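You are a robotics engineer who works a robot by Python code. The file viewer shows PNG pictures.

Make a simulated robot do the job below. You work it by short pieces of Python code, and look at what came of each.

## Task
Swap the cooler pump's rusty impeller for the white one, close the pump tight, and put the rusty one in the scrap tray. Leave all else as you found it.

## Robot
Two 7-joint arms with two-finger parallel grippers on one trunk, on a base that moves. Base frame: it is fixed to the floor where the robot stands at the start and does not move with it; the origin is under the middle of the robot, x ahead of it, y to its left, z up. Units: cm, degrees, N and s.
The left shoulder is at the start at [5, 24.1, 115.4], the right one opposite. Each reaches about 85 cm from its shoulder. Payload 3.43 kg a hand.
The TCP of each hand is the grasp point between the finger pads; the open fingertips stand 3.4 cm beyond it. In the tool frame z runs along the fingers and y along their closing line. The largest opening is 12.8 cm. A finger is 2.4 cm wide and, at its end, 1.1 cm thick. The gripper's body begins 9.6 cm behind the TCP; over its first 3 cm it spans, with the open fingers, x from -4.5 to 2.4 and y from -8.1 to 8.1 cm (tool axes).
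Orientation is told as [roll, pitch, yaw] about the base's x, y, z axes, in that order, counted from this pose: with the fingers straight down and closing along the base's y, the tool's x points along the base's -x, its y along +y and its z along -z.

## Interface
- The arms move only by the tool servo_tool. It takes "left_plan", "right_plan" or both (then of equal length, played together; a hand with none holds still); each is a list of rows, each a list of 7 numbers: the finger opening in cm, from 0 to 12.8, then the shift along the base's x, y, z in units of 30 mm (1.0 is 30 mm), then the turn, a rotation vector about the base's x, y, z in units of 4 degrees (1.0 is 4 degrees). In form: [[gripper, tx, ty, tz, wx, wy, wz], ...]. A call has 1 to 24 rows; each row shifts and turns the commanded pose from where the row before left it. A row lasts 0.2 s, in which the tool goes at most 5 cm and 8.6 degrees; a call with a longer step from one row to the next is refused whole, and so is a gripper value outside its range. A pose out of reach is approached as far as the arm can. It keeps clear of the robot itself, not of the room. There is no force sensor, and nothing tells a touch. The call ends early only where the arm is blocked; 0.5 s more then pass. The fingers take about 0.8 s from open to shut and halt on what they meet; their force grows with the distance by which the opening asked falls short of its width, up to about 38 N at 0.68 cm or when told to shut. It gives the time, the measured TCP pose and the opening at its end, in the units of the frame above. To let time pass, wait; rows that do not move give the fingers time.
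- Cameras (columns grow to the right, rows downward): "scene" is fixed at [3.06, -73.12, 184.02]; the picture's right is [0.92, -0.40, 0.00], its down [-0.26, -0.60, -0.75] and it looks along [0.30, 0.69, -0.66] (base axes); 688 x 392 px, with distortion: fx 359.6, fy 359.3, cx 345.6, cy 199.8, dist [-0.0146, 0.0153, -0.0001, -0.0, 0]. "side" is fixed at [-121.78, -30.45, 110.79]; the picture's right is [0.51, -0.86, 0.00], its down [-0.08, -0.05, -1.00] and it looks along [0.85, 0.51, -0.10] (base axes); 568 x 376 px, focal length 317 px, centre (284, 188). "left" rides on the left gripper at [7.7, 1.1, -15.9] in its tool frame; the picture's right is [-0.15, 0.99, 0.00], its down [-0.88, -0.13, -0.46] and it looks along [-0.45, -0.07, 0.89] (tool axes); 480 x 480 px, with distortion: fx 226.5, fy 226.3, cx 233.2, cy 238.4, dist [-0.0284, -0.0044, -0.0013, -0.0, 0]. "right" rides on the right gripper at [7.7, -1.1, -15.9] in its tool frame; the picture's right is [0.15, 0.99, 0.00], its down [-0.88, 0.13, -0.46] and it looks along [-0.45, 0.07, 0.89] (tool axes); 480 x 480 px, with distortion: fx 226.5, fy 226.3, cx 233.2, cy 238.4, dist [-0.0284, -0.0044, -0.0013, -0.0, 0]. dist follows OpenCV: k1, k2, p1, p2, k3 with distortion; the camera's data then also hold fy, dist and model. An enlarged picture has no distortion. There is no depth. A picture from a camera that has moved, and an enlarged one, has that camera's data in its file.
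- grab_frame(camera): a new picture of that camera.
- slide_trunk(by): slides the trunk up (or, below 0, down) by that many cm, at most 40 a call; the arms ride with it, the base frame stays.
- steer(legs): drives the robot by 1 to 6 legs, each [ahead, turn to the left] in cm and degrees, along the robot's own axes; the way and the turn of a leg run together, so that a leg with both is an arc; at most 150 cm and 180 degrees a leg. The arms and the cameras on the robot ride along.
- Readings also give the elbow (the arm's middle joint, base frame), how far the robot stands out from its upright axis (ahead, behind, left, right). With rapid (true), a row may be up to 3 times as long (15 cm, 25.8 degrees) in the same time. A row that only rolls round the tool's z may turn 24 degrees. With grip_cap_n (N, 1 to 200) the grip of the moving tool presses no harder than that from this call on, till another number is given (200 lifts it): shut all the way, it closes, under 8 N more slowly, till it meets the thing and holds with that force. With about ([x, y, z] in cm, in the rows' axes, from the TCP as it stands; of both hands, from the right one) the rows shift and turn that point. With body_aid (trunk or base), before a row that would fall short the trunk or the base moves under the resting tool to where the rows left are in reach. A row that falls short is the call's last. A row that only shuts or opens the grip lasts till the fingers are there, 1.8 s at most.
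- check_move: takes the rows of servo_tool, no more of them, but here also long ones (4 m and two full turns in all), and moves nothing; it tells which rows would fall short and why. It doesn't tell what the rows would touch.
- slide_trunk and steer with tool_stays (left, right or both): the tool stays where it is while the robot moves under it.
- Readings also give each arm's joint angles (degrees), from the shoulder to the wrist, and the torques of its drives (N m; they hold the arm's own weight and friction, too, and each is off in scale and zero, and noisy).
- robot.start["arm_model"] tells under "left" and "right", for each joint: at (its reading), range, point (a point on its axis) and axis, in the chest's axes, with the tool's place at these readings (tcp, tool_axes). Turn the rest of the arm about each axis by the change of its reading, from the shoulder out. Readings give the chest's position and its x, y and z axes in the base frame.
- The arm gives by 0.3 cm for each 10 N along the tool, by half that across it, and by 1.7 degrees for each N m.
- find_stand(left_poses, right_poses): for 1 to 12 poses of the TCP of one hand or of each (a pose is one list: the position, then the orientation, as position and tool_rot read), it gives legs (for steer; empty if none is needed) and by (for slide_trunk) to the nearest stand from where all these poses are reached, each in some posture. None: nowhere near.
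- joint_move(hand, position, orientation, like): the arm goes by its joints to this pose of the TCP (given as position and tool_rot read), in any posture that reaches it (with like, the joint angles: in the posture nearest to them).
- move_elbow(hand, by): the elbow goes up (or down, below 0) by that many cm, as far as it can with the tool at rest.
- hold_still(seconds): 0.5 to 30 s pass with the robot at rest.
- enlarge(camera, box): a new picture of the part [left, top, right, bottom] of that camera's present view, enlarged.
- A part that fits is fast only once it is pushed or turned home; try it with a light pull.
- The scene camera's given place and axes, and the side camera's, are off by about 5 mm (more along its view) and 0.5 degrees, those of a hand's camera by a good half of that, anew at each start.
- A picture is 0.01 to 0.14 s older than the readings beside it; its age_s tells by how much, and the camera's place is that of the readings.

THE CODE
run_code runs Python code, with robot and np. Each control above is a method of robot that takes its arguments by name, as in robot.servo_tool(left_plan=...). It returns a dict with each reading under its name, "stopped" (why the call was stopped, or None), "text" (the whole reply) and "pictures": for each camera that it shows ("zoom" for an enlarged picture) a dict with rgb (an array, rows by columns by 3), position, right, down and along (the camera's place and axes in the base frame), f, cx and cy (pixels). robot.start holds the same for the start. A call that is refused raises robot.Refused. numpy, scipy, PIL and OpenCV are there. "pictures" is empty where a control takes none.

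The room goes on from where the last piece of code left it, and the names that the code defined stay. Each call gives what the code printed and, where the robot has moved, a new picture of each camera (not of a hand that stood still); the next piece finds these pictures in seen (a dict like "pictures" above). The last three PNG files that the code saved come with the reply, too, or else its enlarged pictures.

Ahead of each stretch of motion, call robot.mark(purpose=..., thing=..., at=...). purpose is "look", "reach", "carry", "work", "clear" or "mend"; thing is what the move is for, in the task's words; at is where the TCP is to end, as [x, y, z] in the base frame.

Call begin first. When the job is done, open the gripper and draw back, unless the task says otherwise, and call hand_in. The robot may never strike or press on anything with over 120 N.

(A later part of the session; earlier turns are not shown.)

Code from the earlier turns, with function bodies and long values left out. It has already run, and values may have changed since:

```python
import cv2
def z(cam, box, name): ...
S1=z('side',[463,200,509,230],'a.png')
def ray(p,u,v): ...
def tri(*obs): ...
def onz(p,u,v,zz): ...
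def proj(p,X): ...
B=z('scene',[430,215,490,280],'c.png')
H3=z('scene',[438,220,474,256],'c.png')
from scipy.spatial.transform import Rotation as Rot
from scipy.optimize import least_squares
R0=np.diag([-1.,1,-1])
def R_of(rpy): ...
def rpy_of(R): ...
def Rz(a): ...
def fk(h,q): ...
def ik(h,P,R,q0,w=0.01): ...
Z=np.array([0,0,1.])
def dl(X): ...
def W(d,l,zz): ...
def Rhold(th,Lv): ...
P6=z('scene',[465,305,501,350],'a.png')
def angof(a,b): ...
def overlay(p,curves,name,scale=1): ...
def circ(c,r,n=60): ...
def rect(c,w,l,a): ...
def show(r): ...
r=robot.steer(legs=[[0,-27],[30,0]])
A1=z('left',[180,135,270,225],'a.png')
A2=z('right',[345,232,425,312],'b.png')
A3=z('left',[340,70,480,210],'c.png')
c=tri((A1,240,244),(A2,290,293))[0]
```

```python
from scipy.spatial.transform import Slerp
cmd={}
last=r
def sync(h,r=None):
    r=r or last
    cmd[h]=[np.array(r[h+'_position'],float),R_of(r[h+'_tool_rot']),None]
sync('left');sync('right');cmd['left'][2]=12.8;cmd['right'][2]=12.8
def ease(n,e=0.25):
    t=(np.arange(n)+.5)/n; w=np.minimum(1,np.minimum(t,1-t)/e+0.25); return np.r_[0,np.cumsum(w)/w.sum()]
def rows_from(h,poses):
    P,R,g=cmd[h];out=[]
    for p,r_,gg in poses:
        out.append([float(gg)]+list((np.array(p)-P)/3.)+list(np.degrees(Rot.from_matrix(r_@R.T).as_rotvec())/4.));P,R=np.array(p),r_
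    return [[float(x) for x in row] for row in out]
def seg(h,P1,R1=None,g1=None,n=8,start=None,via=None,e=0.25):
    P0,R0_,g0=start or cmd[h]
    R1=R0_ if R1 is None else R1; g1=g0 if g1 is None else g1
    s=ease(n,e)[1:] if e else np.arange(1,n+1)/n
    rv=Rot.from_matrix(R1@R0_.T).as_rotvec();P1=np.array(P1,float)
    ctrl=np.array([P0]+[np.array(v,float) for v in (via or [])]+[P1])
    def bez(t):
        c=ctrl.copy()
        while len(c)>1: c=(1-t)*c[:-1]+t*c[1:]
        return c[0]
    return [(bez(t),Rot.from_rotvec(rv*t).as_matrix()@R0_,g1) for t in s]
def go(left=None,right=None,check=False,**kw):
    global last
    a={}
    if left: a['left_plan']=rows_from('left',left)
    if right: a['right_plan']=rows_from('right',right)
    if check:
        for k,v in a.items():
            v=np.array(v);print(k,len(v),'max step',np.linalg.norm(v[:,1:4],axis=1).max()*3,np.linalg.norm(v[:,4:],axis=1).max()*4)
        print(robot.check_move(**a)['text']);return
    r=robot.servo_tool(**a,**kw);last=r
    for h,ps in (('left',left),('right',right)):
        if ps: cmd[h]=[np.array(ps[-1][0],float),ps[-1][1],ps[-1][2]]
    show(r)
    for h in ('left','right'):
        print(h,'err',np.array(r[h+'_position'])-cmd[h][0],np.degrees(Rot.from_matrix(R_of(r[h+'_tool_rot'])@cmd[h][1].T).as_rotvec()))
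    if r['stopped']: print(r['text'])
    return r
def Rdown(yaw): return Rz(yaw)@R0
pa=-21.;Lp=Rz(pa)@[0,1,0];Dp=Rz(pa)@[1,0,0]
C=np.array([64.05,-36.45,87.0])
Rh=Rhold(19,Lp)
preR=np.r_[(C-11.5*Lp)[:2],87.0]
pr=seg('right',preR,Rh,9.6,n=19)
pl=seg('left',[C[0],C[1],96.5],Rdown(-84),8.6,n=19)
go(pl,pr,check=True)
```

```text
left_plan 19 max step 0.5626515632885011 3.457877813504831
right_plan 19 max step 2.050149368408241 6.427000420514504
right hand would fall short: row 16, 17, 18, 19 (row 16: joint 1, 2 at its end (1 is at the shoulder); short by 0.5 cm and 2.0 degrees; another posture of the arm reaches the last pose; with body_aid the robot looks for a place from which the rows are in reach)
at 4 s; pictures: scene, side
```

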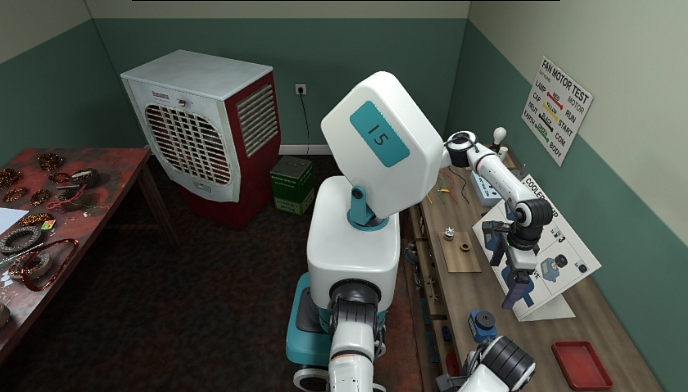

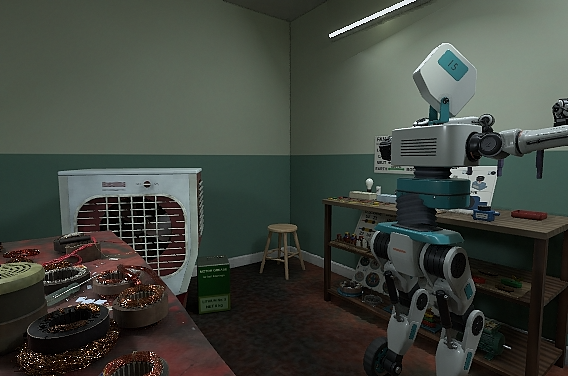

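```python
def chest(r=None):
    r=r or last
    return np.array(r['chest position']),np.array(r['chest axes']).T
def fkw(h,q):
    c,A=chest();p,R,pts=fk(h,q);return c+A@p,A@R,c+pts@A.T
def ikw(h,P,R,q0,w=0.01):
    c,A=chest();return ik(h,A.T@(np.array(P)-c),A.T@R,np.array(q0,float),w)
qR=np.array(last['right_joint angles']);qL=np.array(last['left_joint angles'])
print(fkw('right',qR)[0],last['right_position'],fkw('left',qL)[0],last['left_position'])
holdP=np.r_[(C-1.7*Lp)[:2],82.9]
preR=np.r_[(C-12*Lp)[:2],89.5]
for q0 in ([15,22,-10,86,-89,85,-80],[10,40,10,86,-89,85,-80],[0,55,25,90,-89,85,-80],[25,50,-10,90,-89,85,-80],[45,50,-40,90,-89,85,-80]):
    q1,e1=ikw('right',preR,Rh,q0);q2,e2=ikw('right',holdP,Rh,q1)
    print(q1,round(e1,2),dl(fkw('right',q1)[2][3]),'|',q2,round(e2,2),dl(fkw('right',q2)[2][3]))
q1,_=ikw('right',preR,Rh,[10,40,10,86,-89,85,-80])
for t in np.linspace(0,1,9):
    p,R,pts=fkw('right',qR+(q1-qR)*t);print(dl(p),dl(p+3.4*R[:,2]),dl(pts[5]),dl(pts[3]))
```

```text
[ 35.36 -59.52 106.27] [35.3, -59.61, 106.11] [ 64.94 -35.2  105.71] [64.85, -35.28, 105.6]
[ 24.43  26.24  -6.32  83.21 -79.94  98.42 -76.42] 0.0 [ 45.06 -41.    90.87] | [ 20.21  16.45 -14.71  82.4  -89.21  87.64 -80.35] 0.0 [ 44.26 -35.7   88.08]
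[ 24.23  24.3   -3.98  83.23 -82.09 100.39 -76.1 ] 0.01 [ 45.21 -40.13  90.45] | [ 19.75  14.62 -12.37  82.4  -91.37  89.59 -80.36] 0.0 [ 44.2  -34.81  87.78]
[ 24.14  23.38  -2.86  83.26 -83.12 101.33 -75.96] 0.02 [ 45.29 -39.71  90.27] | [ 19.56  13.73 -11.26  82.4  -92.41  90.52 -80.39] 0.0 [ 44.19 -34.38  87.65]
[ 26.47  34.66 -17.35  83.23 -70.36  89.84 -78.69] 0.01 [ 44.66 -44.61  93.17] | [ 23.22  24.18 -25.43  82.4  -79.66  79.2  -81.17] 0.0 [ 44.78 -39.37  89.85]
[ 35.18  46.91 -39.27  83.2  -53.78  77.19 -85.42] 0.0 [ 45.07 -49.28  98.27] | [ 32.27  35.18 -45.92  82.41 -62.63  66.01 -85.88] 0.0 [ 46.6  -44.3   94.06]
[ 55.8  -40.98 106.27] [ 55.81 -40.97 102.87] [ 55.79 -41.   129.87] [ 32.61 -57.25 119.77]
[ 57.68 -41.74 104.63] [ 57.82 -41.11 101.29] [ 56.69 -46.06 127.81] [ 32.08 -57.54 114.91]
[ 59.69 -41.98 102.48] [ 59.96 -40.78  99.31] [ 57.77 -50.32 124.47] [ 32.28 -57.07 110.03]
[ 61.89 -41.41  99.9 ] [ 62.27 -39.68  97.  ] [ 59.28 -53.37 120.08] [ 33.2  -55.86 105.34]
[ 64.29 -39.76  97.12] [ 64.72 -37.58  94.54] [ 61.35 -54.86 115.02] [ 34.77 -53.93 101.01]
[ 66.84 -36.86  94.4 ] [ 67.25 -34.31  92.2 ] [ 64.05 -54.59 109.73] [ 36.9  -51.31  97.23]
[ 69.4  -32.64  92.06] [ 69.71 -29.79  90.23] [ 67.27 -52.45 104.71] [ 39.47 -48.09  94.14]
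[ 71.75 -27.14  90.35] [ 71.89 -24.07  88.9 ] [ 70.82 -48.47 100.4 ] [ 42.3  -44.33  91.86]
[ 73.61 -20.52  89.5 ] [ 73.5  -17.3   88.39] [ 74.39 -42.82  97.18] [ 45.21 -40.13  90.45]
at 4 s; pictures: none, as the robot has not moved
```

```python
robot.mark(purpose='reach',thing='cooler pump',at=[float(x) for x in holdP])
q1,_=ikw('right',preR,Rh,[28,42,-22,83,-66,86,-80])
r=robot.joint_move(hand='right',position=[float(x) for x in preR],orientation=[float(x) for x in rpy_of(Rh)],like=[float(x) for x in q1])
last=r;show(r)
cmd['right']=[preR.copy(),Rh.copy(),12.8]
print(np.array(r['right_position'])-preR, rpy_of(Rh))
A4=z('right',[150,110,330,290],'a.png')
```

```text
stopped None t 6.2
left [64.87, -35.28, 105.61] [0.0, 0.0, -27.4] 12.77 q [113.1, 8.2, -94.8, 81.8, -67.2, 91.9, -106.9] tau [10.96, 2.81, 8.55, -2.84, -0.03, 0.11, -0.19] el [68.36, -5.55, 127.24]
right [59.91, -47.65, 89.55] [-0.9, 70.9, -111.9] 12.81 q [28.5, 38.5, -23.5, 83.1, -65.6, 85.8, -80.0] tau [10.76, 5.57, 4.51, 2.36, 0.98, -0.28, 0.03] el [22.91, -60.08, 94.77]
[26.54, -13.45, -27.7] [26.38, -13.59, 115.41]
[0.16 0.   0.05] [   0.   71. -111.]
at 6 s; pictures: scene, right, side, a.png
```

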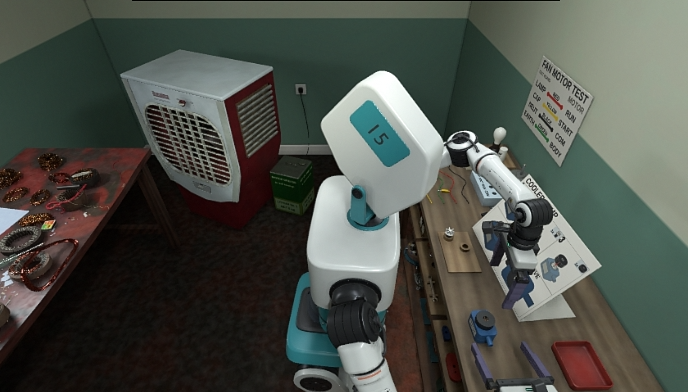

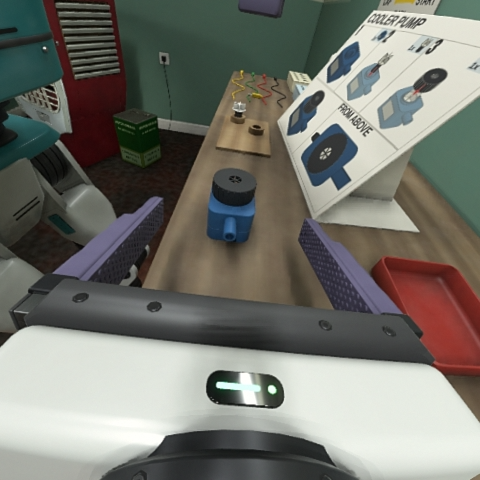

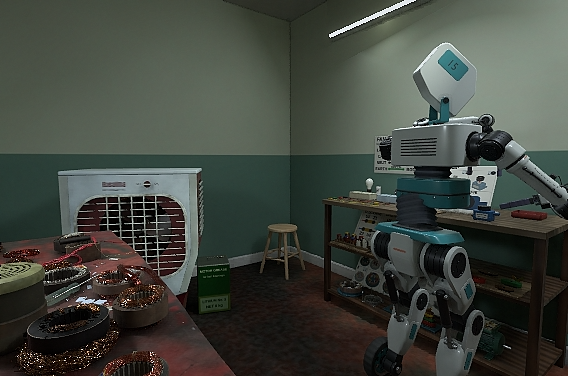

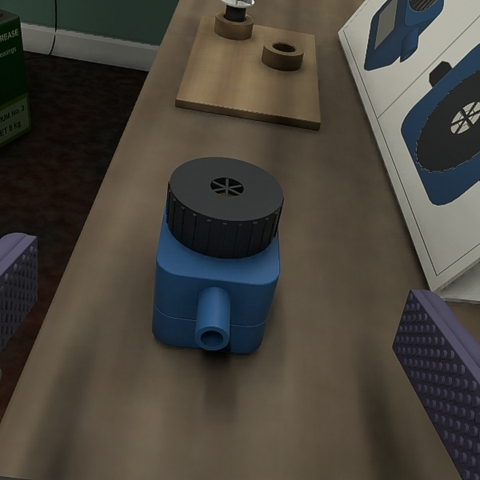

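```python
A5=z('right',[195,160,280,245],'a.png')
A6=z('right',[205,90,285,170],'b.png')
print('cap',tri((A1,240,244),(A4,226,186)),tri((A2,290,293),(A4,226,186)),tri((A1,240,244),(A2,290,293),(A4,226,186)),tri((S1,264,76),(A4,226,186)))
print('spout',tri((A1,39,279),(A4,212,339)),tri((A4,212,339),(S1,452,181)))
print('board c1',tri((A3,46,163),(A4,176,99)),'c2',tri((A3,43,386),(A4,320,123)),'c3',tri((A3,459,62),(A4,200,16)))
print('ring',tri((A3,265,285),(A4,283,48)))
A7=z('right',[130,180,350,270],'c.png')
```

```text
cap (array([ 64.02, -36.46,  87.01]), [0.0, 0.0]) (array([ 64.22, -36.18,  86.97]), [0.16, 0.16]) (array([ 64.03, -36.39,  87.16]), [0.06, 0.2, 0.17]) (array([ 64.22, -36.  ,  86.64]), [0.05, 0.05])
spout (array([ 61.71, -42.83,  83.69]), [0.01, 0.01]) (array([ 61.92, -42.41,  83.23]), [0.01, 0.01])
board c1 (array([ 68.11, -14.17,  80.63]), [0.08, 0.08]) c2 (array([ 78.94, -18.74,  80.63]), [0.05, 0.05]) c3 (array([75.63,  3.68, 80.82]), [0.03, 0.03])
ring (array([80.04, -7.4 , 82.04]), [0.03, 0.03])
at 6 s; pictures: a.png, b.png, c.png
```

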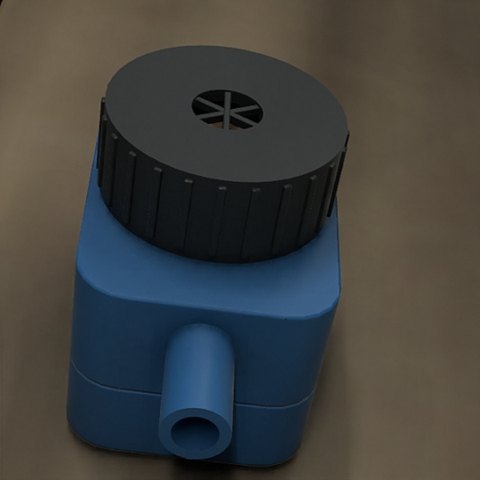

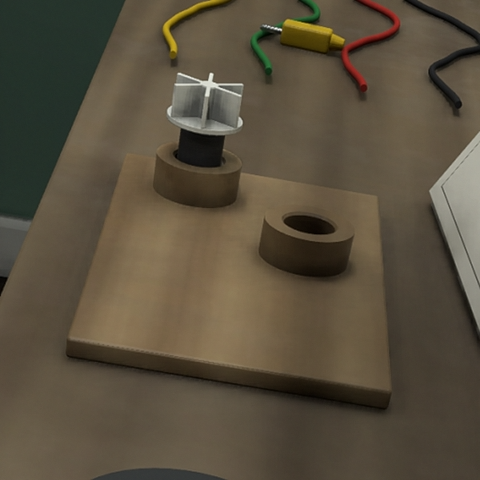

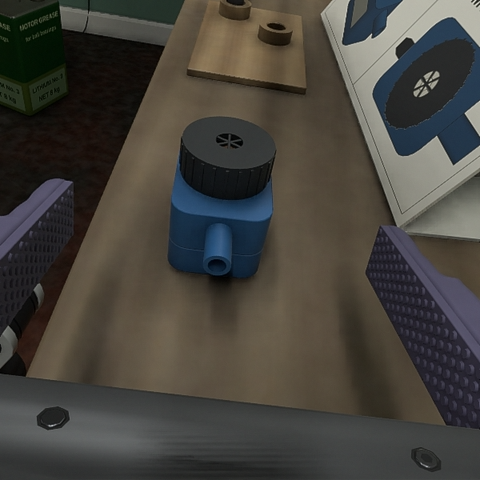

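```python
def tool(h,r=None):
    r=r or last
    return np.array(r[h+'_position']),R_of(r[h+'_tool_rot'])
P,R=tool('right')
tips=[np.array([P+R@[x,y,zz] for x,zz in [(1.2,-3),(1.2,3.4),(-1.2,3.4),(-1.2,-3)]]) for y in (-6.4,6.4)]
C=np.array([64.03,-36.42,87.0])
overlay(A7,tips+[circ(C,2.7),rect(C-[0,0,2.15],5.9,8.2,-21)],'a.png',2)
overlay(A5,[circ(C,2.7),circ(C-[0,0,2.05],2.75),rect(C-[0,0,2.15],5.9,8.2,-21),rect(C-[0,0,6.7],5.9,8.2,-21)],'b.png',2)
```

```text
at 6 s; pictures: a.png, b.png
```

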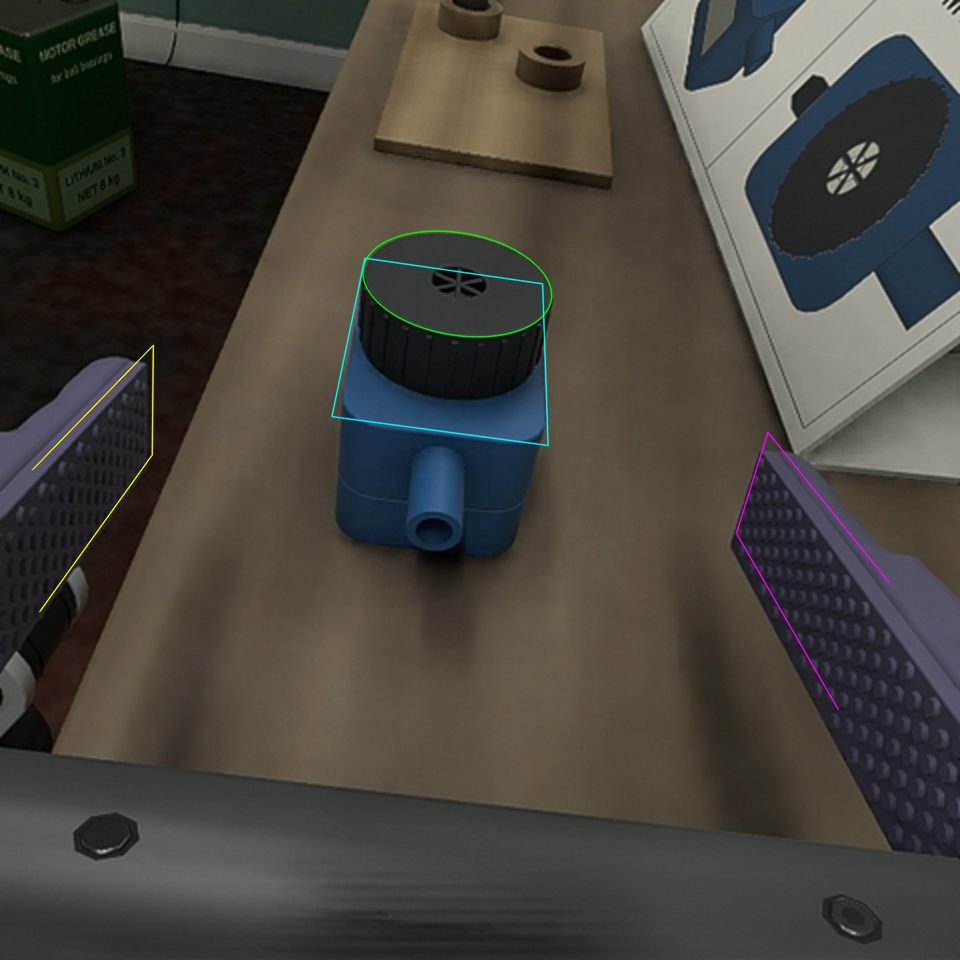

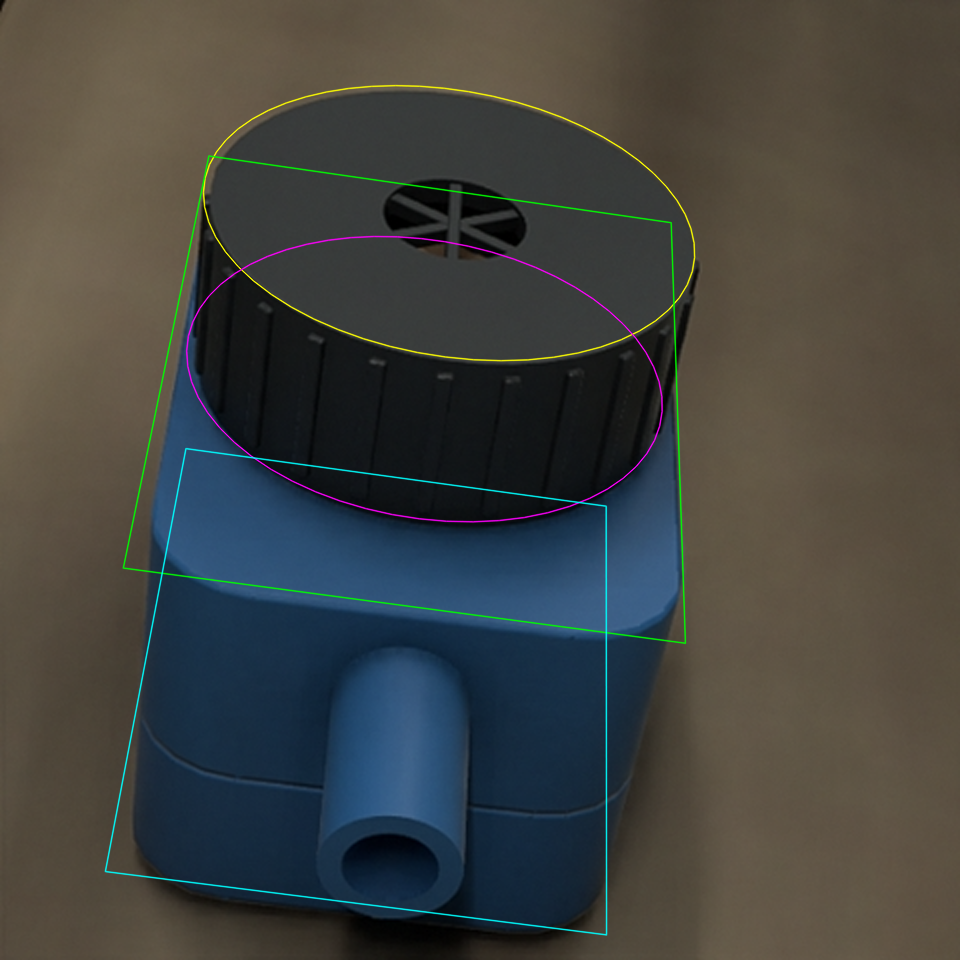

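```python
def tipcurves(h,r=None,g=None):
    P,R=tool(h,r); g=g or (r or last)[h+'_opening']
    return [np.array([P+R@[x,y,zz] for x,zz in [(1.2,-3),(1.2,3.4),(-1.2,3.4),(-1.2,-3)]]) for y in (-g/2,g/2)]
A8=z('left',[130,160,350,280],'c.png')
overlay(A8,tipcurves('left'),'a.png',2)
a=z('left',[135,200,195,260],'c.png');overlay(a,tipcurves('left'),'b.png',1)
a=z('left',[280,180,340,240],'c.png');overlay(a,tipcurves('left'),'c.png',1)
```

```text
at 6 s; pictures: a.png, b.png, c.png
```

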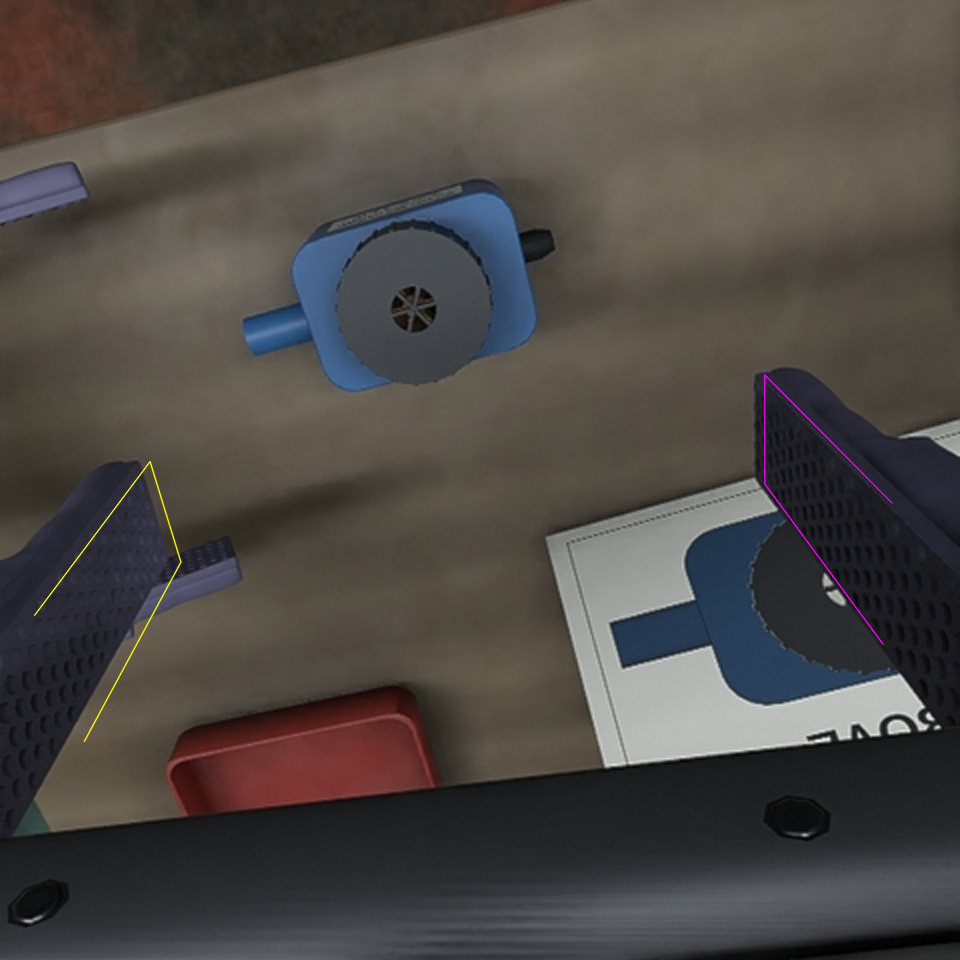

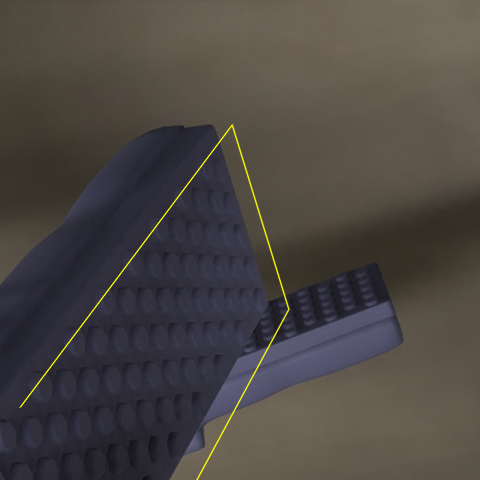

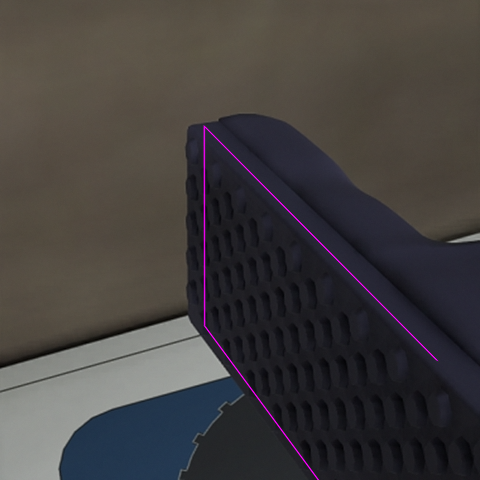

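```python
def fitoff(p,h,obs,r=None):
    P,R=tool(h,r);g=(r or last)[h+'_opening']
    X=np.array([P+R@[x,s*g/2,3.4] for (x,s),_ in obs]);uv=np.array([u for _,u in obs],float)
    def f(d):
        q=dict(p);q['position']=np.array(p['position'])+d[0]*p['right']+d[1]*p['down']+d[2]*p['along']
        return np.r_[(proj(q,X)-uv).ravel(),d[2]*3]
    s=least_squares(f,np.zeros(3));return s.x,s.fun
OFF={}
OFF['right'],e=fitoff(A7,'right',[((1.2,-1),(73,181.5)),((-1.2,-1),(73,236.5)),((1.2,1),(381,225.5)),((-1.2,1),(365.5,272))]);print(OFF['right'],e)
OFF['left'],e=fitoff(A8,'left',[((1.2,-1),(70,230.5)),((-1.2,-1),(84.5,280)),((1.2,1),(378,187)),((-1.2,1),(377.5,240))]);print(OFF['left'],e)
def cor(p,h):
    q=dict(p);d=OFF[h];q['position']=np.array(p['position'])+d[0]*p['right']+d[1]*p['down']+d[2]*p['along'];return q
a1,a2,a3,a4,a5,a6=cor(A1,'left'),cor(A2,'right'),cor(A3,'left'),cor(A4,'right'),cor(A5,'right'),cor(A6,'right')
print('cap',tri((a1,240,244),(a5,227,110)),tri((a2,290,293),(a5,227,110)),tri((a1,240,244),(a2,290,293),(a5,227,110)))
print('spout',tri((a1,39,279),(a5,195,434)))
print('board c1',tri((a3,46,163),(a4,176,99)),'c2',tri((a3,43,386),(a4,320,123)),'c3',tri((a3,459,62),(a4,200,16)))
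print('ring',tri((a3,265,285),(a6,308,224)),'white',tri((a3,455,151),(a6,209,82)))
a,b=onz(a1,134,150,83.7),onz(a1,299,102,83.7);print(angof(a,b)-90)
a,b=onz(a2,185,167,83.7),onz(a2,330,169,83.7);print(angof(a,b)-90)
a,b=onz(a5,120,299,85),onz(a5,285,318,85);print(angof(a,b))
```

```text
[ 0.11 -0.36 -0.01] [ 0.37 -0.22 -0.01 -0.96 -0.11 -1.1  -0.27  2.4  -0.04]
[0.19 0.01 0.05] [-0.47 -0.68  0.76  0.26 -0.52 -0.66  0.3   1.14  0.16]
cap (array([ 64.15, -36.3 ,  87.25]), [0.04, 0.04]) (array([ 64.38, -35.74,  86.78]), [0.12, 0.12]) (array([ 64.1 , -36.16,  87.13]), [0.14, 0.25, 0.16])
spout (array([ 61.84, -42.6 ,  83.98]), [0.03, 0.03])
board c1 (array([ 68.16, -14.22,  81.03]), [0.1, 0.1]) c2 (array([ 78.91, -18.74,  81.02]), [0.09, 0.09]) c3 (array([75.59,  3.41, 81.25]), [0.01, 0.01])
ring (array([79.98, -7.57, 82.49]), [0.09, 0.09]) white (array([77.47, -0.94, 85.55]), [0.12, 0.12])
-20.446133081505877
-20.022578140211763
-19.3962635874886
at 6 s; pictures: none, as the robot has not moved
```

```python
pa=-20.3;Lp=Rz(pa)@[0,1,0];Dp=Rz(pa)@[1,0,0]
C=np.array([64.12,-36.3,87.2]);Rh=Rhold(19,Lp)
holdP=np.r_[(C-1.5*Lp)[:2],83.1]
pr=seg('right',holdP,Rh,9.0,n=11,via=[holdP-5*Lp+1.2*Z])
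pl=seg('left',[C[0],C[1],95.5],Rdown(-82),8.4,n=11)
go(pl,pr,check=True)
robot.mark(purpose='reach',thing='cooler pump',at=[float(x) for x in holdP])
r=go(pl,pr)
```

```text
left_plan 11 max step 1.076475666848337 5.775000000000007
right_plan 11 max step 1.5064341726244916 0.07403846153846423
every row is in reach
stopped None t 8.9
left [64.29, -36.34, 95.4] [0.1, -0.1, -81.9] 8.43 q [100.3, 7.3, -96.2, 85.7, -79.5, 85.9, -156.9] tau [11.66, 1.03, 9.02, -1.76, -0.08, 0.13, -0.2] el [70.21, -6.78, 120.95]
right [63.52, -37.72, 83.07] [0.1, 71.0, -110.4] 8.98 q [25.9, 27.6, -31.8, 82.3, -74.6, 75.0, -82.0] tau [10.55, 2.37, 3.81, 2.94, 0.97, -0.24, 0.11] el [25.71, -55.34, 90.85]
[26.54, -13.45, -27.7] [26.39, -13.59, 115.41]
left err [ 0.17 -0.04 -0.1 ] [-0.09 -0.11  0.1 ]
right err [-0.08 -0.01 -0.03] [-0.01 -0.03 -0.19]
at 9 s; pictures: scene, right, left, side
```

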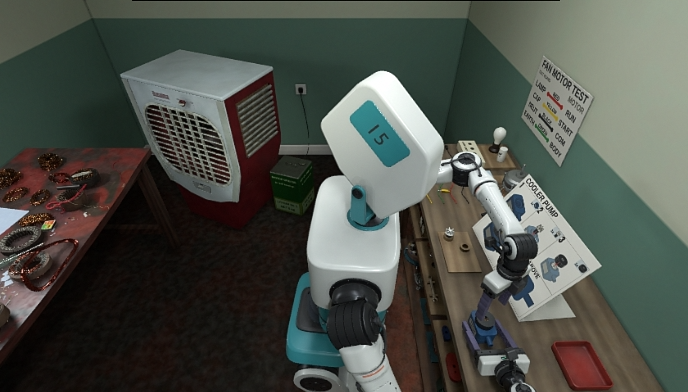

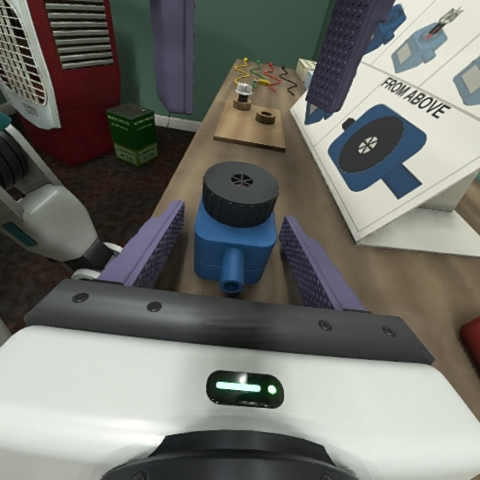

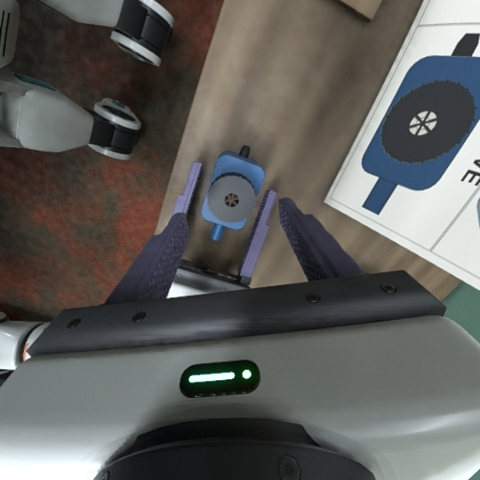

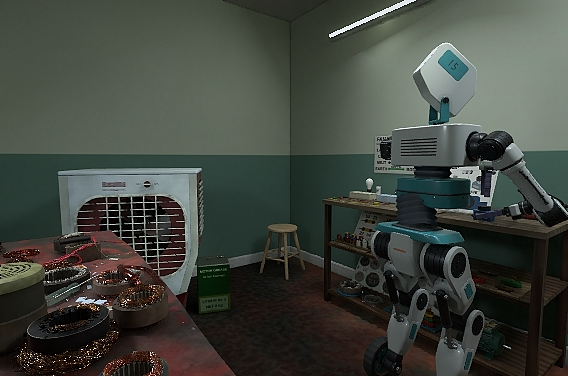

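```python
def still(h,n,g=None):
    P,R,g0=cmd[h];return [(P,R,g0 if g is None else g)]*n
robot.mark(purpose='work',thing='cooler pump (hold it)',at=[float(x) for x in holdP])
r=go(None,still('right',1,0.0))
B1=z('left',[175,135,295,255],'a.png')
B2=z('right',[180,145,300,265],'b.png')
B3=z('scene',[455,270,545,380],'c.png')
```

```text
stopped None t 10.1
left [64.29, -36.36, 95.41] [0.1, -0.1, -81.9] 8.43 q [100.3, 7.3, -96.2, 85.7, -79.4, 85.9, -157.0] tau [11.77, 1.14, 8.94, -1.6, -0.04, 0.09, -0.07] el [70.21, -6.78, 120.95]
right [63.51, -37.7, 83.07] [-0.1, 71.1, -110.4] 5.79 q [26.1, 27.6, -32.0, 82.2, -74.6, 75.2, -82.0] tau [10.7, 2.09, 3.91, 2.74, 1.18, -0.19, -0.05] el [25.75, -55.37, 90.88]
[26.54, -13.45, -27.7] [26.39, -13.59, 115.41]
left err [ 0.17 -0.06 -0.09] [-0.09 -0.11  0.1 ]
right err [-0.09  0.01 -0.03] [ 0.11 -0.   -0.01]
at 10 s; pictures: scene, right, side, a.png, b.png, c.png
```

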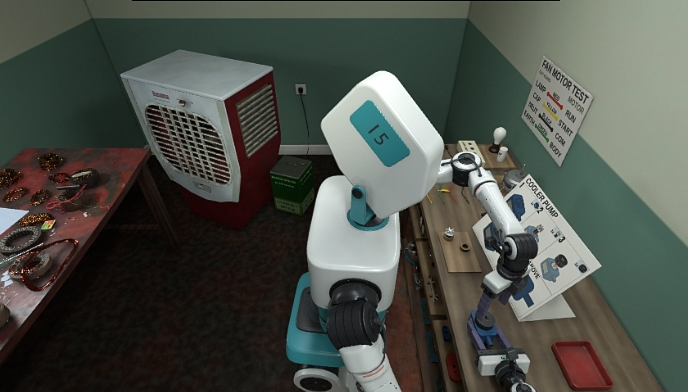

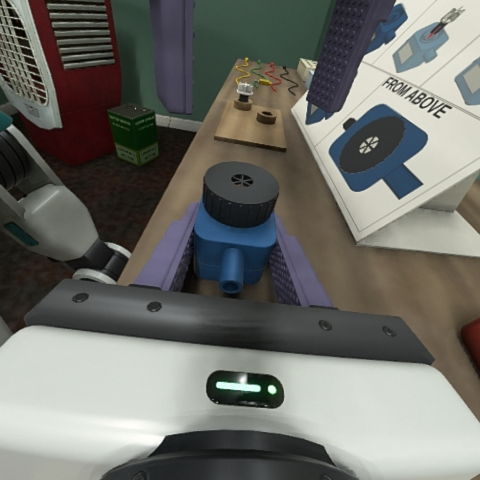

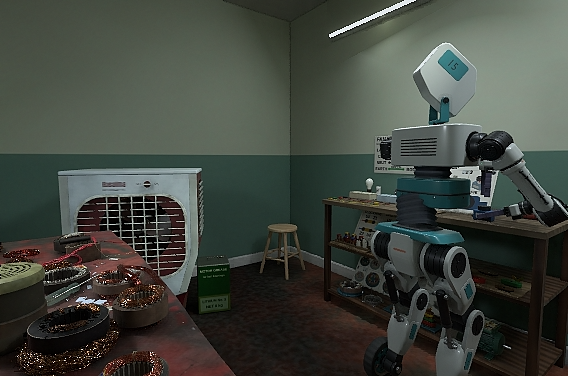

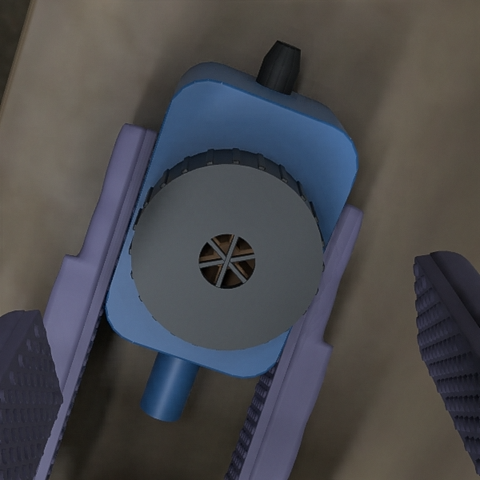

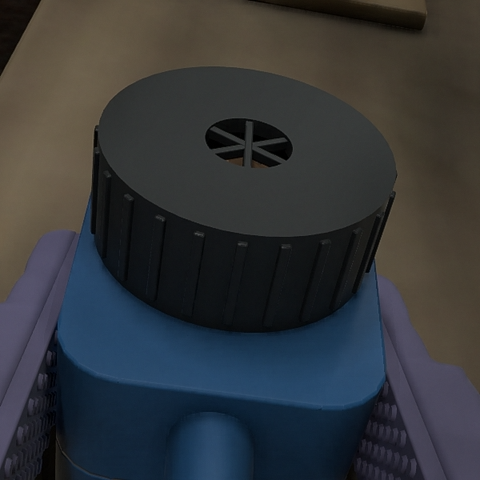

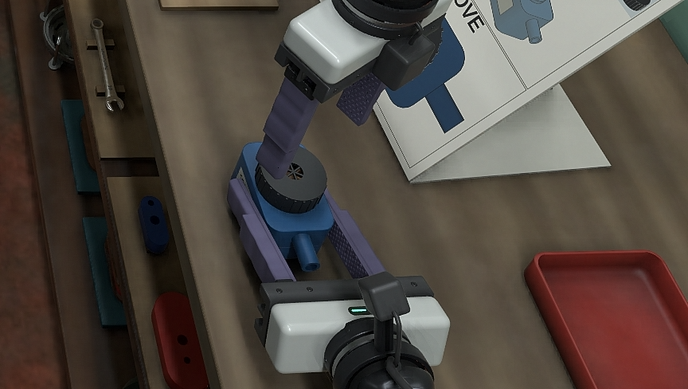

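```python
from scipy.ndimage import map_coordinates,gaussian_filter
def edgepts(p,c,r,a0=0,a1=360,n=60,w=7,sign=0):
    g=gaussian_filter(p['rgb'].astype(float),(0.8,0.8,0))
    t=np.radians(np.linspace(a0,a1,n,endpoint=False));U=np.c_[np.cos(t),np.sin(t),0*t]
    uv=proj(p,c+r*U);uv2=proj(p,c+r*Rot.from_euler('z',0.01).apply(U));T=uv2-uv;T/=np.linalg.norm(T,axis=1)[:,None];N=np.c_[T[:,1],-T[:,0]]
    s=np.arange(-w,w+.01,.25);out=[]
    for a,nn in zip(uv,N):
        pts=a+s[:,None]*nn;v=np.stack([map_coordinates(g[...,k],[pts[:,1],pts[:,0]],order=1) for k in range(3)],1)
        d=np.linalg.norm(np.gradient(v,axis=0),axis=1);out.append(pts[d.argmax()])
    return np.array(out)
def circfit(p,pts,zz):
    X=np.array([onz(p,u,v,zz)[:2] for u,v in pts])
    s=least_squares(lambda x:np.linalg.norm(X-x[:2],axis=1)-x[2],np.r_[X.mean(0),2],loss='cauchy',f_scale=0.02)
    return s.x,np.median(abs(s.fun))
b1,b2=cor(B1,'left'),cor(B2,'right')
print(tri((b1,227.5,261.5),(b2,249,143.5)),tri((B1,227.5,261.5),(B2,249,143.5)))
print(tri((b1,227.5,261.5),(a1,240,244)),tri((b2,249,143.5),(a5,227,110)))
for nm,p,uv in (('b1',b1,(227.5,261.5)),('b2',b2,(249,143.5)),('a1',a1,(240,244)),('a5',a5,(227,110)),('a2',a2,(290,293))):
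    c=onz(p,*uv,87.2);pts=edgepts(p,c,2.68)
    print(nm,[ (zz,)+tuple(np.round(circfit(p,pts,zz)[0],3).tolist()) for zz in (86.8,87.2)],circfit(p,pts,87.2)[1])
```

```text
(array([ 64.23, -36.28,  87.18]), [0.03, 0.03]) (array([ 64.09, -36.38,  86.83]), [0.08, 0.08])
(array([ 64.2 , -36.37,  86.81]), [0.02, 0.02]) (array([ 63.47, -37.97,  88.33]), [0.03, 0.03])
b1 [(86.8, 64.188, -36.384, 2.715), (87.2, 64.191, -36.257, 2.671)] 0.010145384589621775
b2 [(86.8, 64.542, -35.665, 2.79), (87.2, 64.26, -36.267, 2.665)] 0.010920158408459502
a1 [(86.8, 64.189, -36.381, 2.706), (87.2, 64.124, -36.316, 2.675)] 0.013615028577766086
a5 [(86.8, 64.508, -35.572, 2.759), (87.2, 64.245, -36.177, 2.687)] 0.007728241810199155
a2 [(86.8, 64.202, -35.857, 2.713), (87.2, 63.785, -36.096, 2.682)] 0.006834435326313004
at 10 s; pictures: none, as the robot has not moved
```

```python
C=np.array([64.22,-36.27,87.2])
G=np.array([C[0]-0.08,C[1]+0.02,89.05])
robot.mark(purpose='reach',thing='pump cap',at=[float(x) for x in G])
r=go(seg('left',G,Rdown(-88),7.4,n=6))
B4=z('left',[165,140,305,280],'a.png')
B5=z('right',[170,135,310,275],'b.png')
```

```text
stopped None t 11.8
left [64.08, -36.26, 89.0] [-0.1, 0.0, -88.0] 7.43 q [95.5, 6.7, -101.2, 85.9, -83.6, 80.0, -162.4] tau [11.79, 1.37, 9.03, -0.98, -0.21, 0.07, -0.07] el [70.07, -7.28, 117.78]
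right [63.51, -37.7, 83.07] [-0.2, 71.1, -110.4] 5.79 q [26.1, 27.7, -31.9, 82.6, -74.5, 75.2, -81.6] tau [11.43, 2.0, 3.28, 2.77, 0.86, -0.09, 0.2] el [26.05, -55.77, 90.93]
[26.54, -13.45, -27.7] [26.5, -13.44, 115.22]
left err [-0.06 -0.01 -0.05] [-0.   0.1  0. ]
right err [-0.09  0.01 -0.03] [0.12 0.03 0.09]
at 12 s; pictures: scene, left, side, a.png, b.png
```

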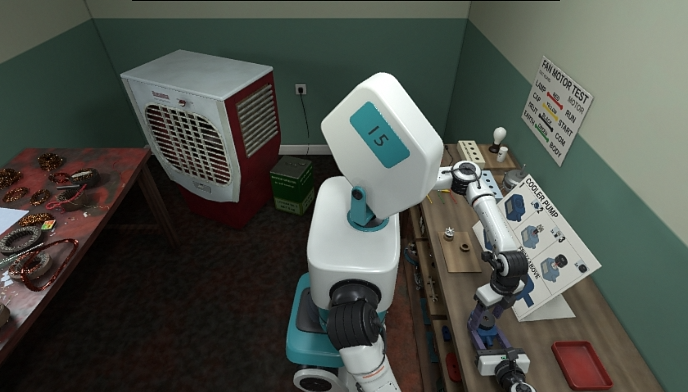

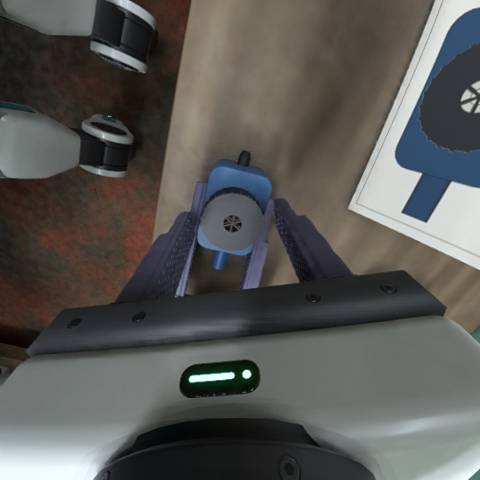

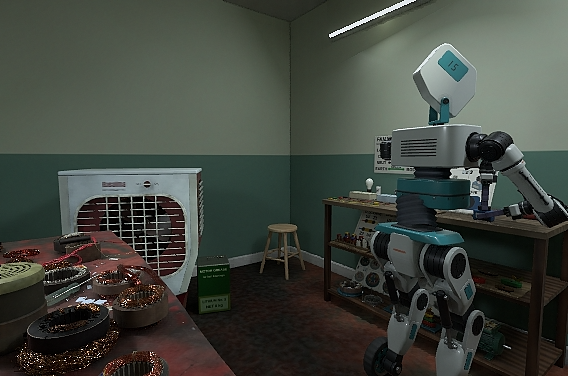

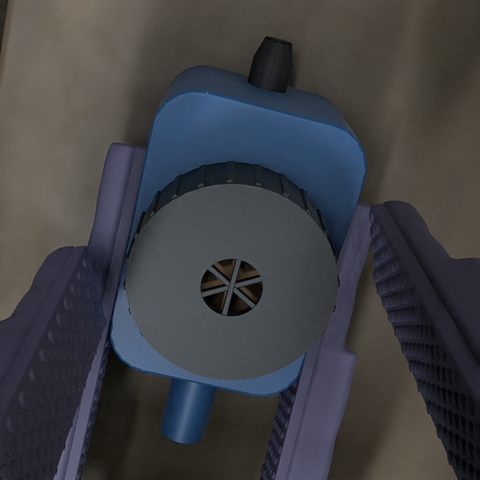

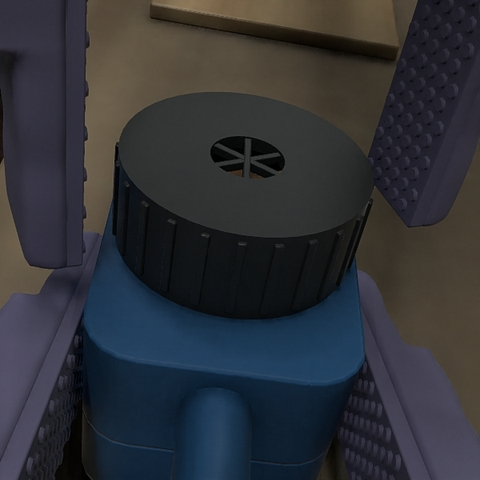

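```python
b4,b5=cor(B4,'left'),cor(B5,'right')
for p,uv in ((b4,(232,287)),(b5,(248,157))):
    c=onz(p,*uv,87.2);pts=edgepts(p,c,2.67);print(circfit(p,pts,87.2))
overlay(b5,tipcurves('left'),'c.png',2)
def twist(y0,y1,P0,P1,g,step=22,e=0.2,n=None):
    n=n or int(np.ceil(abs(y1-y0)/step/(1-0.6*e)))
    s=ease(n,e)[1:] if e else np.arange(1,n+1)/n
    return [(np.array(P0)+(np.array(P1)-P0)*t,Rdown(y0+(y1-y0)*t),g) for t in s]
G=np.array([64.2,-36.27,89.05])
robot.mark(purpose='work',thing='pump cap (unscrew)',at=[float(x) for x in G])
pl=[(G,Rdown(-88),0.0)]+[(G,Rdown(-88),0.0)]*3+twist(-88,2,G,G+[0,0,0.05],0.0,n=8,e=0.3)
r=go(pl)
B6=z('left',[165,140,305,280],'a.png')
B7=z('right',[170,135,310,275],'b.png')
```

```text
(array([ 64.28, -36.25,   2.64]), np.float64(0.006333453738954997))
(array([ 64.28, -36.27,   2.67]), np.float64(0.010126199196302421))
stopped None t 15.0
left [64.07, -36.29, 89.04] [0.2, 0.2, 2.0] 5.22 q [96.9, 6.1, -103.9, 85.7, -81.8, 77.5, -72.6] tau [11.58, 0.99, 9.41, -2.74, -0.84, -0.27, -0.03] el [70.25, -7.55, 119.21]
right [63.54, -37.72, 83.07] [-0.5, 71.1, -110.8] 5.79 q [26.0, 27.4, -32.0, 81.6, -74.5, 75.3, -82.5] tau [10.84, 1.52, 2.89, 2.72, 1.0, 0.35, -0.04] el [25.75, -55.34, 91.41]
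[26.54, -13.45, -27.7] [26.47, -13.56, 115.69]
left err [-0.13 -0.02 -0.06] [ 0.19  0.21 -0.  ]
right err [-0.06 -0.01 -0.03] [ 0.15  0.12 -0.03]
at 15 s; pictures: scene, left, side, c.png, a.png, b.png
```

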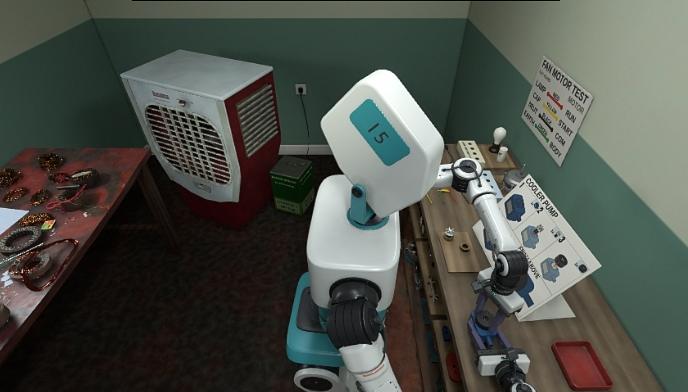

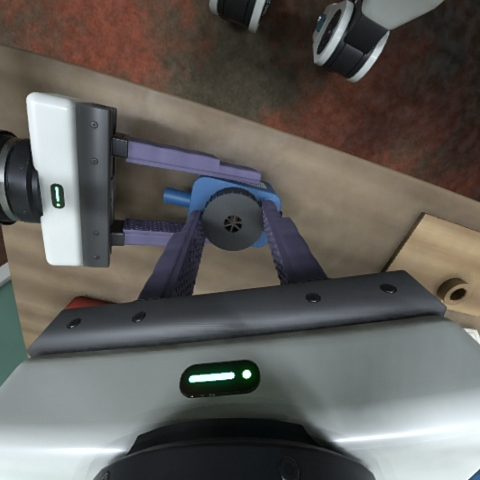

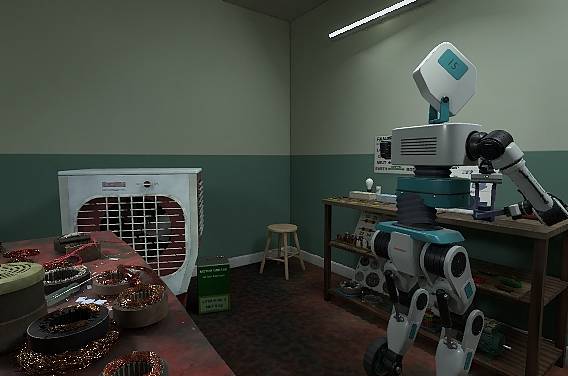

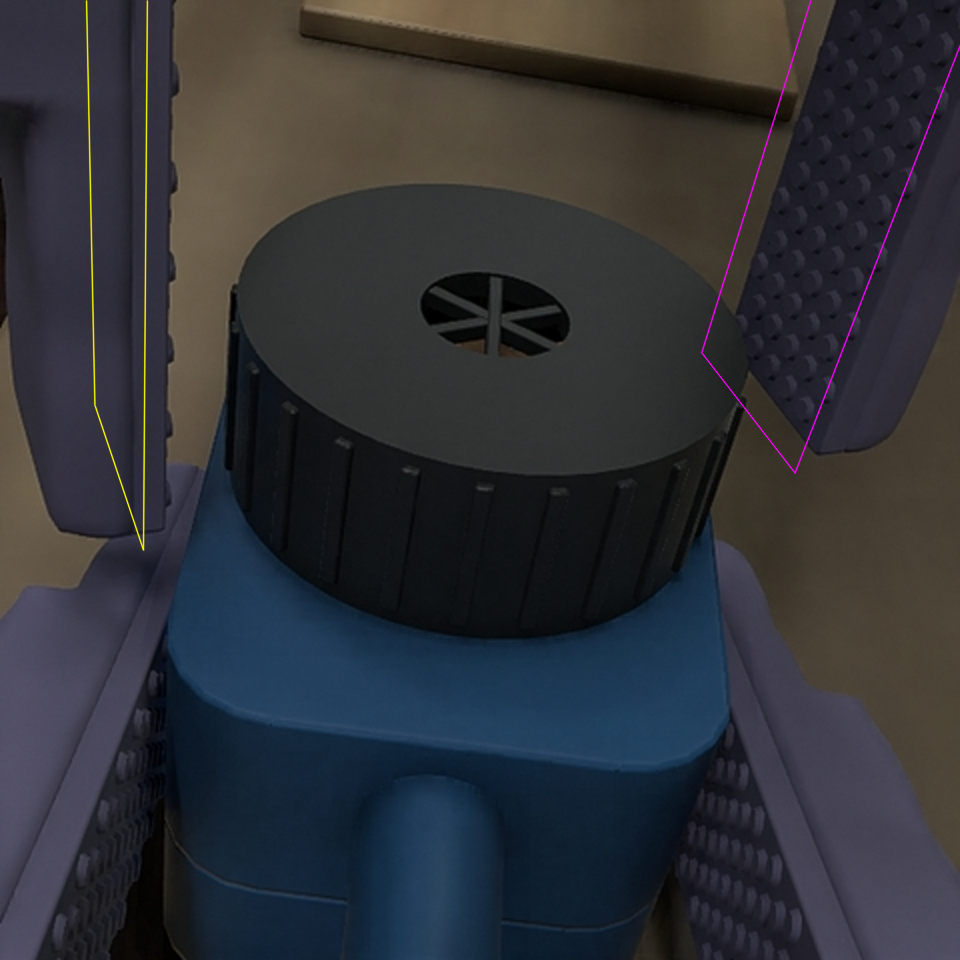

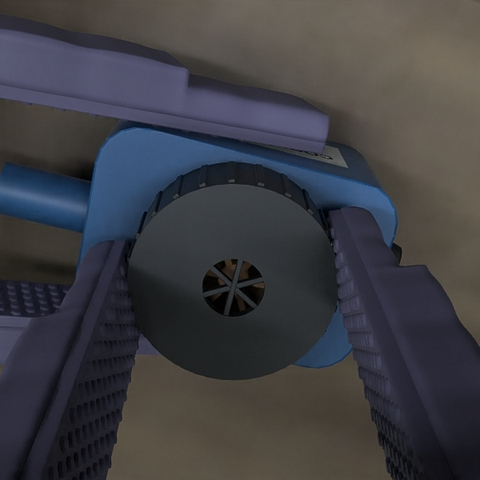

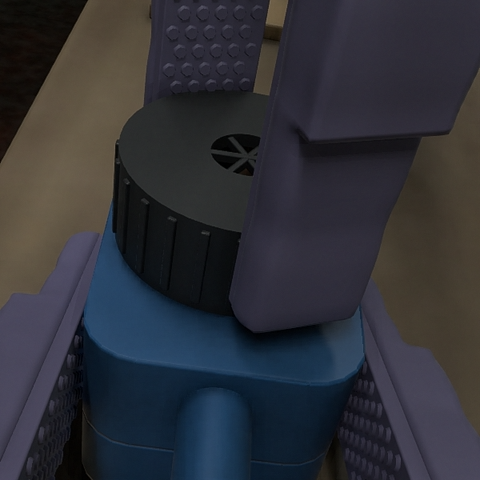

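```python
def shift(a,b,box,m=12):
    x0,y0,x1,y1=box
    A=cv2.cvtColor(a,cv2.COLOR_RGB2GRAY).astype(np.float32);Bq=cv2.cvtColor(b,cv2.COLOR_RGB2GRAY).astype(np.float32)
    k=4;A=cv2.resize(A,None,fx=k,fy=k,interpolation=cv2.INTER_CUBIC);Bq=cv2.resize(Bq,None,fx=k,fy=k,interpolation=cv2.INTER_CUBIC)
    res=cv2.matchTemplate(Bq[(y0-m)*k:(y1+m)*k,(x0-m)*k:(x1+m)*k],A[y0*k:y1*k,x0*k:x1*k],cv2.TM_CCOEFF_NORMED)
    _,mx,_,loc=cv2.minMaxLoc(res);return np.array(loc)/k-m,round(mx,2)
print('ribs',shift(B5['rgb'],B7['rgb'],(135,190,220,250)),'pump',shift(B5['rgb'],B7['rgb'],(160,360,270,430)))
print(proj(b5,[C-2.7*Lp,C-2.7*Lp+[0,0,.1]]))
pl=twist(2,238,cmd['left'][0],G+[0.04,0,0.24],0.0,n=13,e=0.2)
go(pl,check=True)
```

```text
ribs (array([ 0.25, -2.5 ]), 0.99) pump (array([-1.25, -0.25]), 0.96)
[[242.35 236.11]
 [243.25 231.71]]
left_plan 13 max step 0.016827622793761356 20.453333333333358
every row is in reach
at 15 s; pictures: scene, side
```

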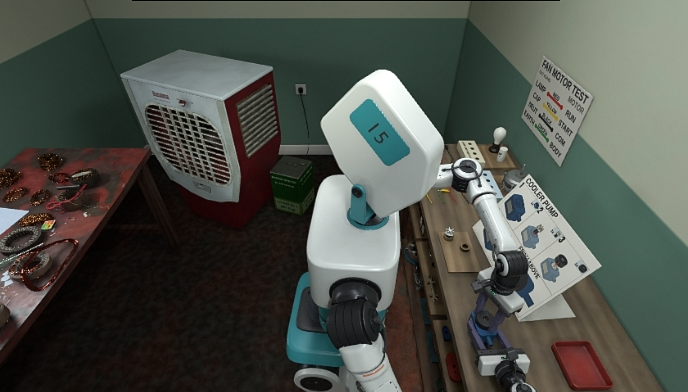

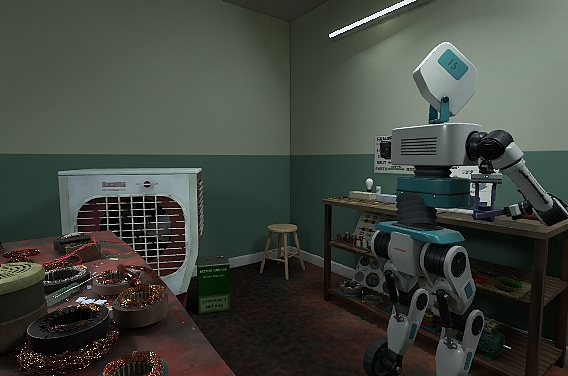

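```python
robot.mark(purpose='work',thing='pump cap (unscrew)',at=[float(x) for x in G+[0.04,0,0.26]])
pl=twist(2,242,cmd['left'][0],G+[0.04,0,0.28],0.0,n=13,e=0.2)
r=go(pl)
B8=z('left',[165,140,305,280],'a.png')
B9=z('right',[170,135,310,275],'b.png')
print('pump',shift(B5['rgb'],B9['rgb'],(160,360,270,430)))
```

```text
stopped None t 18.1
left [64.15, -36.24, 89.31] [-0.1, -0.1, -117.8] 5.22 q [111.2, 0.6, -121.2, 86.1, -63.7, 63.0, 162.8] tau [12.92, 2.1, 8.18, -3.7, -0.15, 0.06, -0.06] el [67.46, -9.34, 125.63]
right [63.53, -37.71, 83.07] [-0.1, 71.0, -110.6] 5.79 q [26.0, 27.6, -31.9, 82.2, -74.6, 75.2, -82.0] tau [10.37, 2.06, 3.34, 2.83, 1.09, 0.08, 0.05] el [25.91, -55.49, 90.86]
[26.54, -13.45, -27.7] [26.52, -13.52, 115.42]
left err [-0.09  0.03 -0.02] [-0.04  0.14  0.2 ]
right err [-0.07 -0.   -0.03] [ 0.01  0.03 -0.21]
pump (array([0., 0.]), 0.99)
at 18 s; pictures: scene, left, side, a.png, b.png
```

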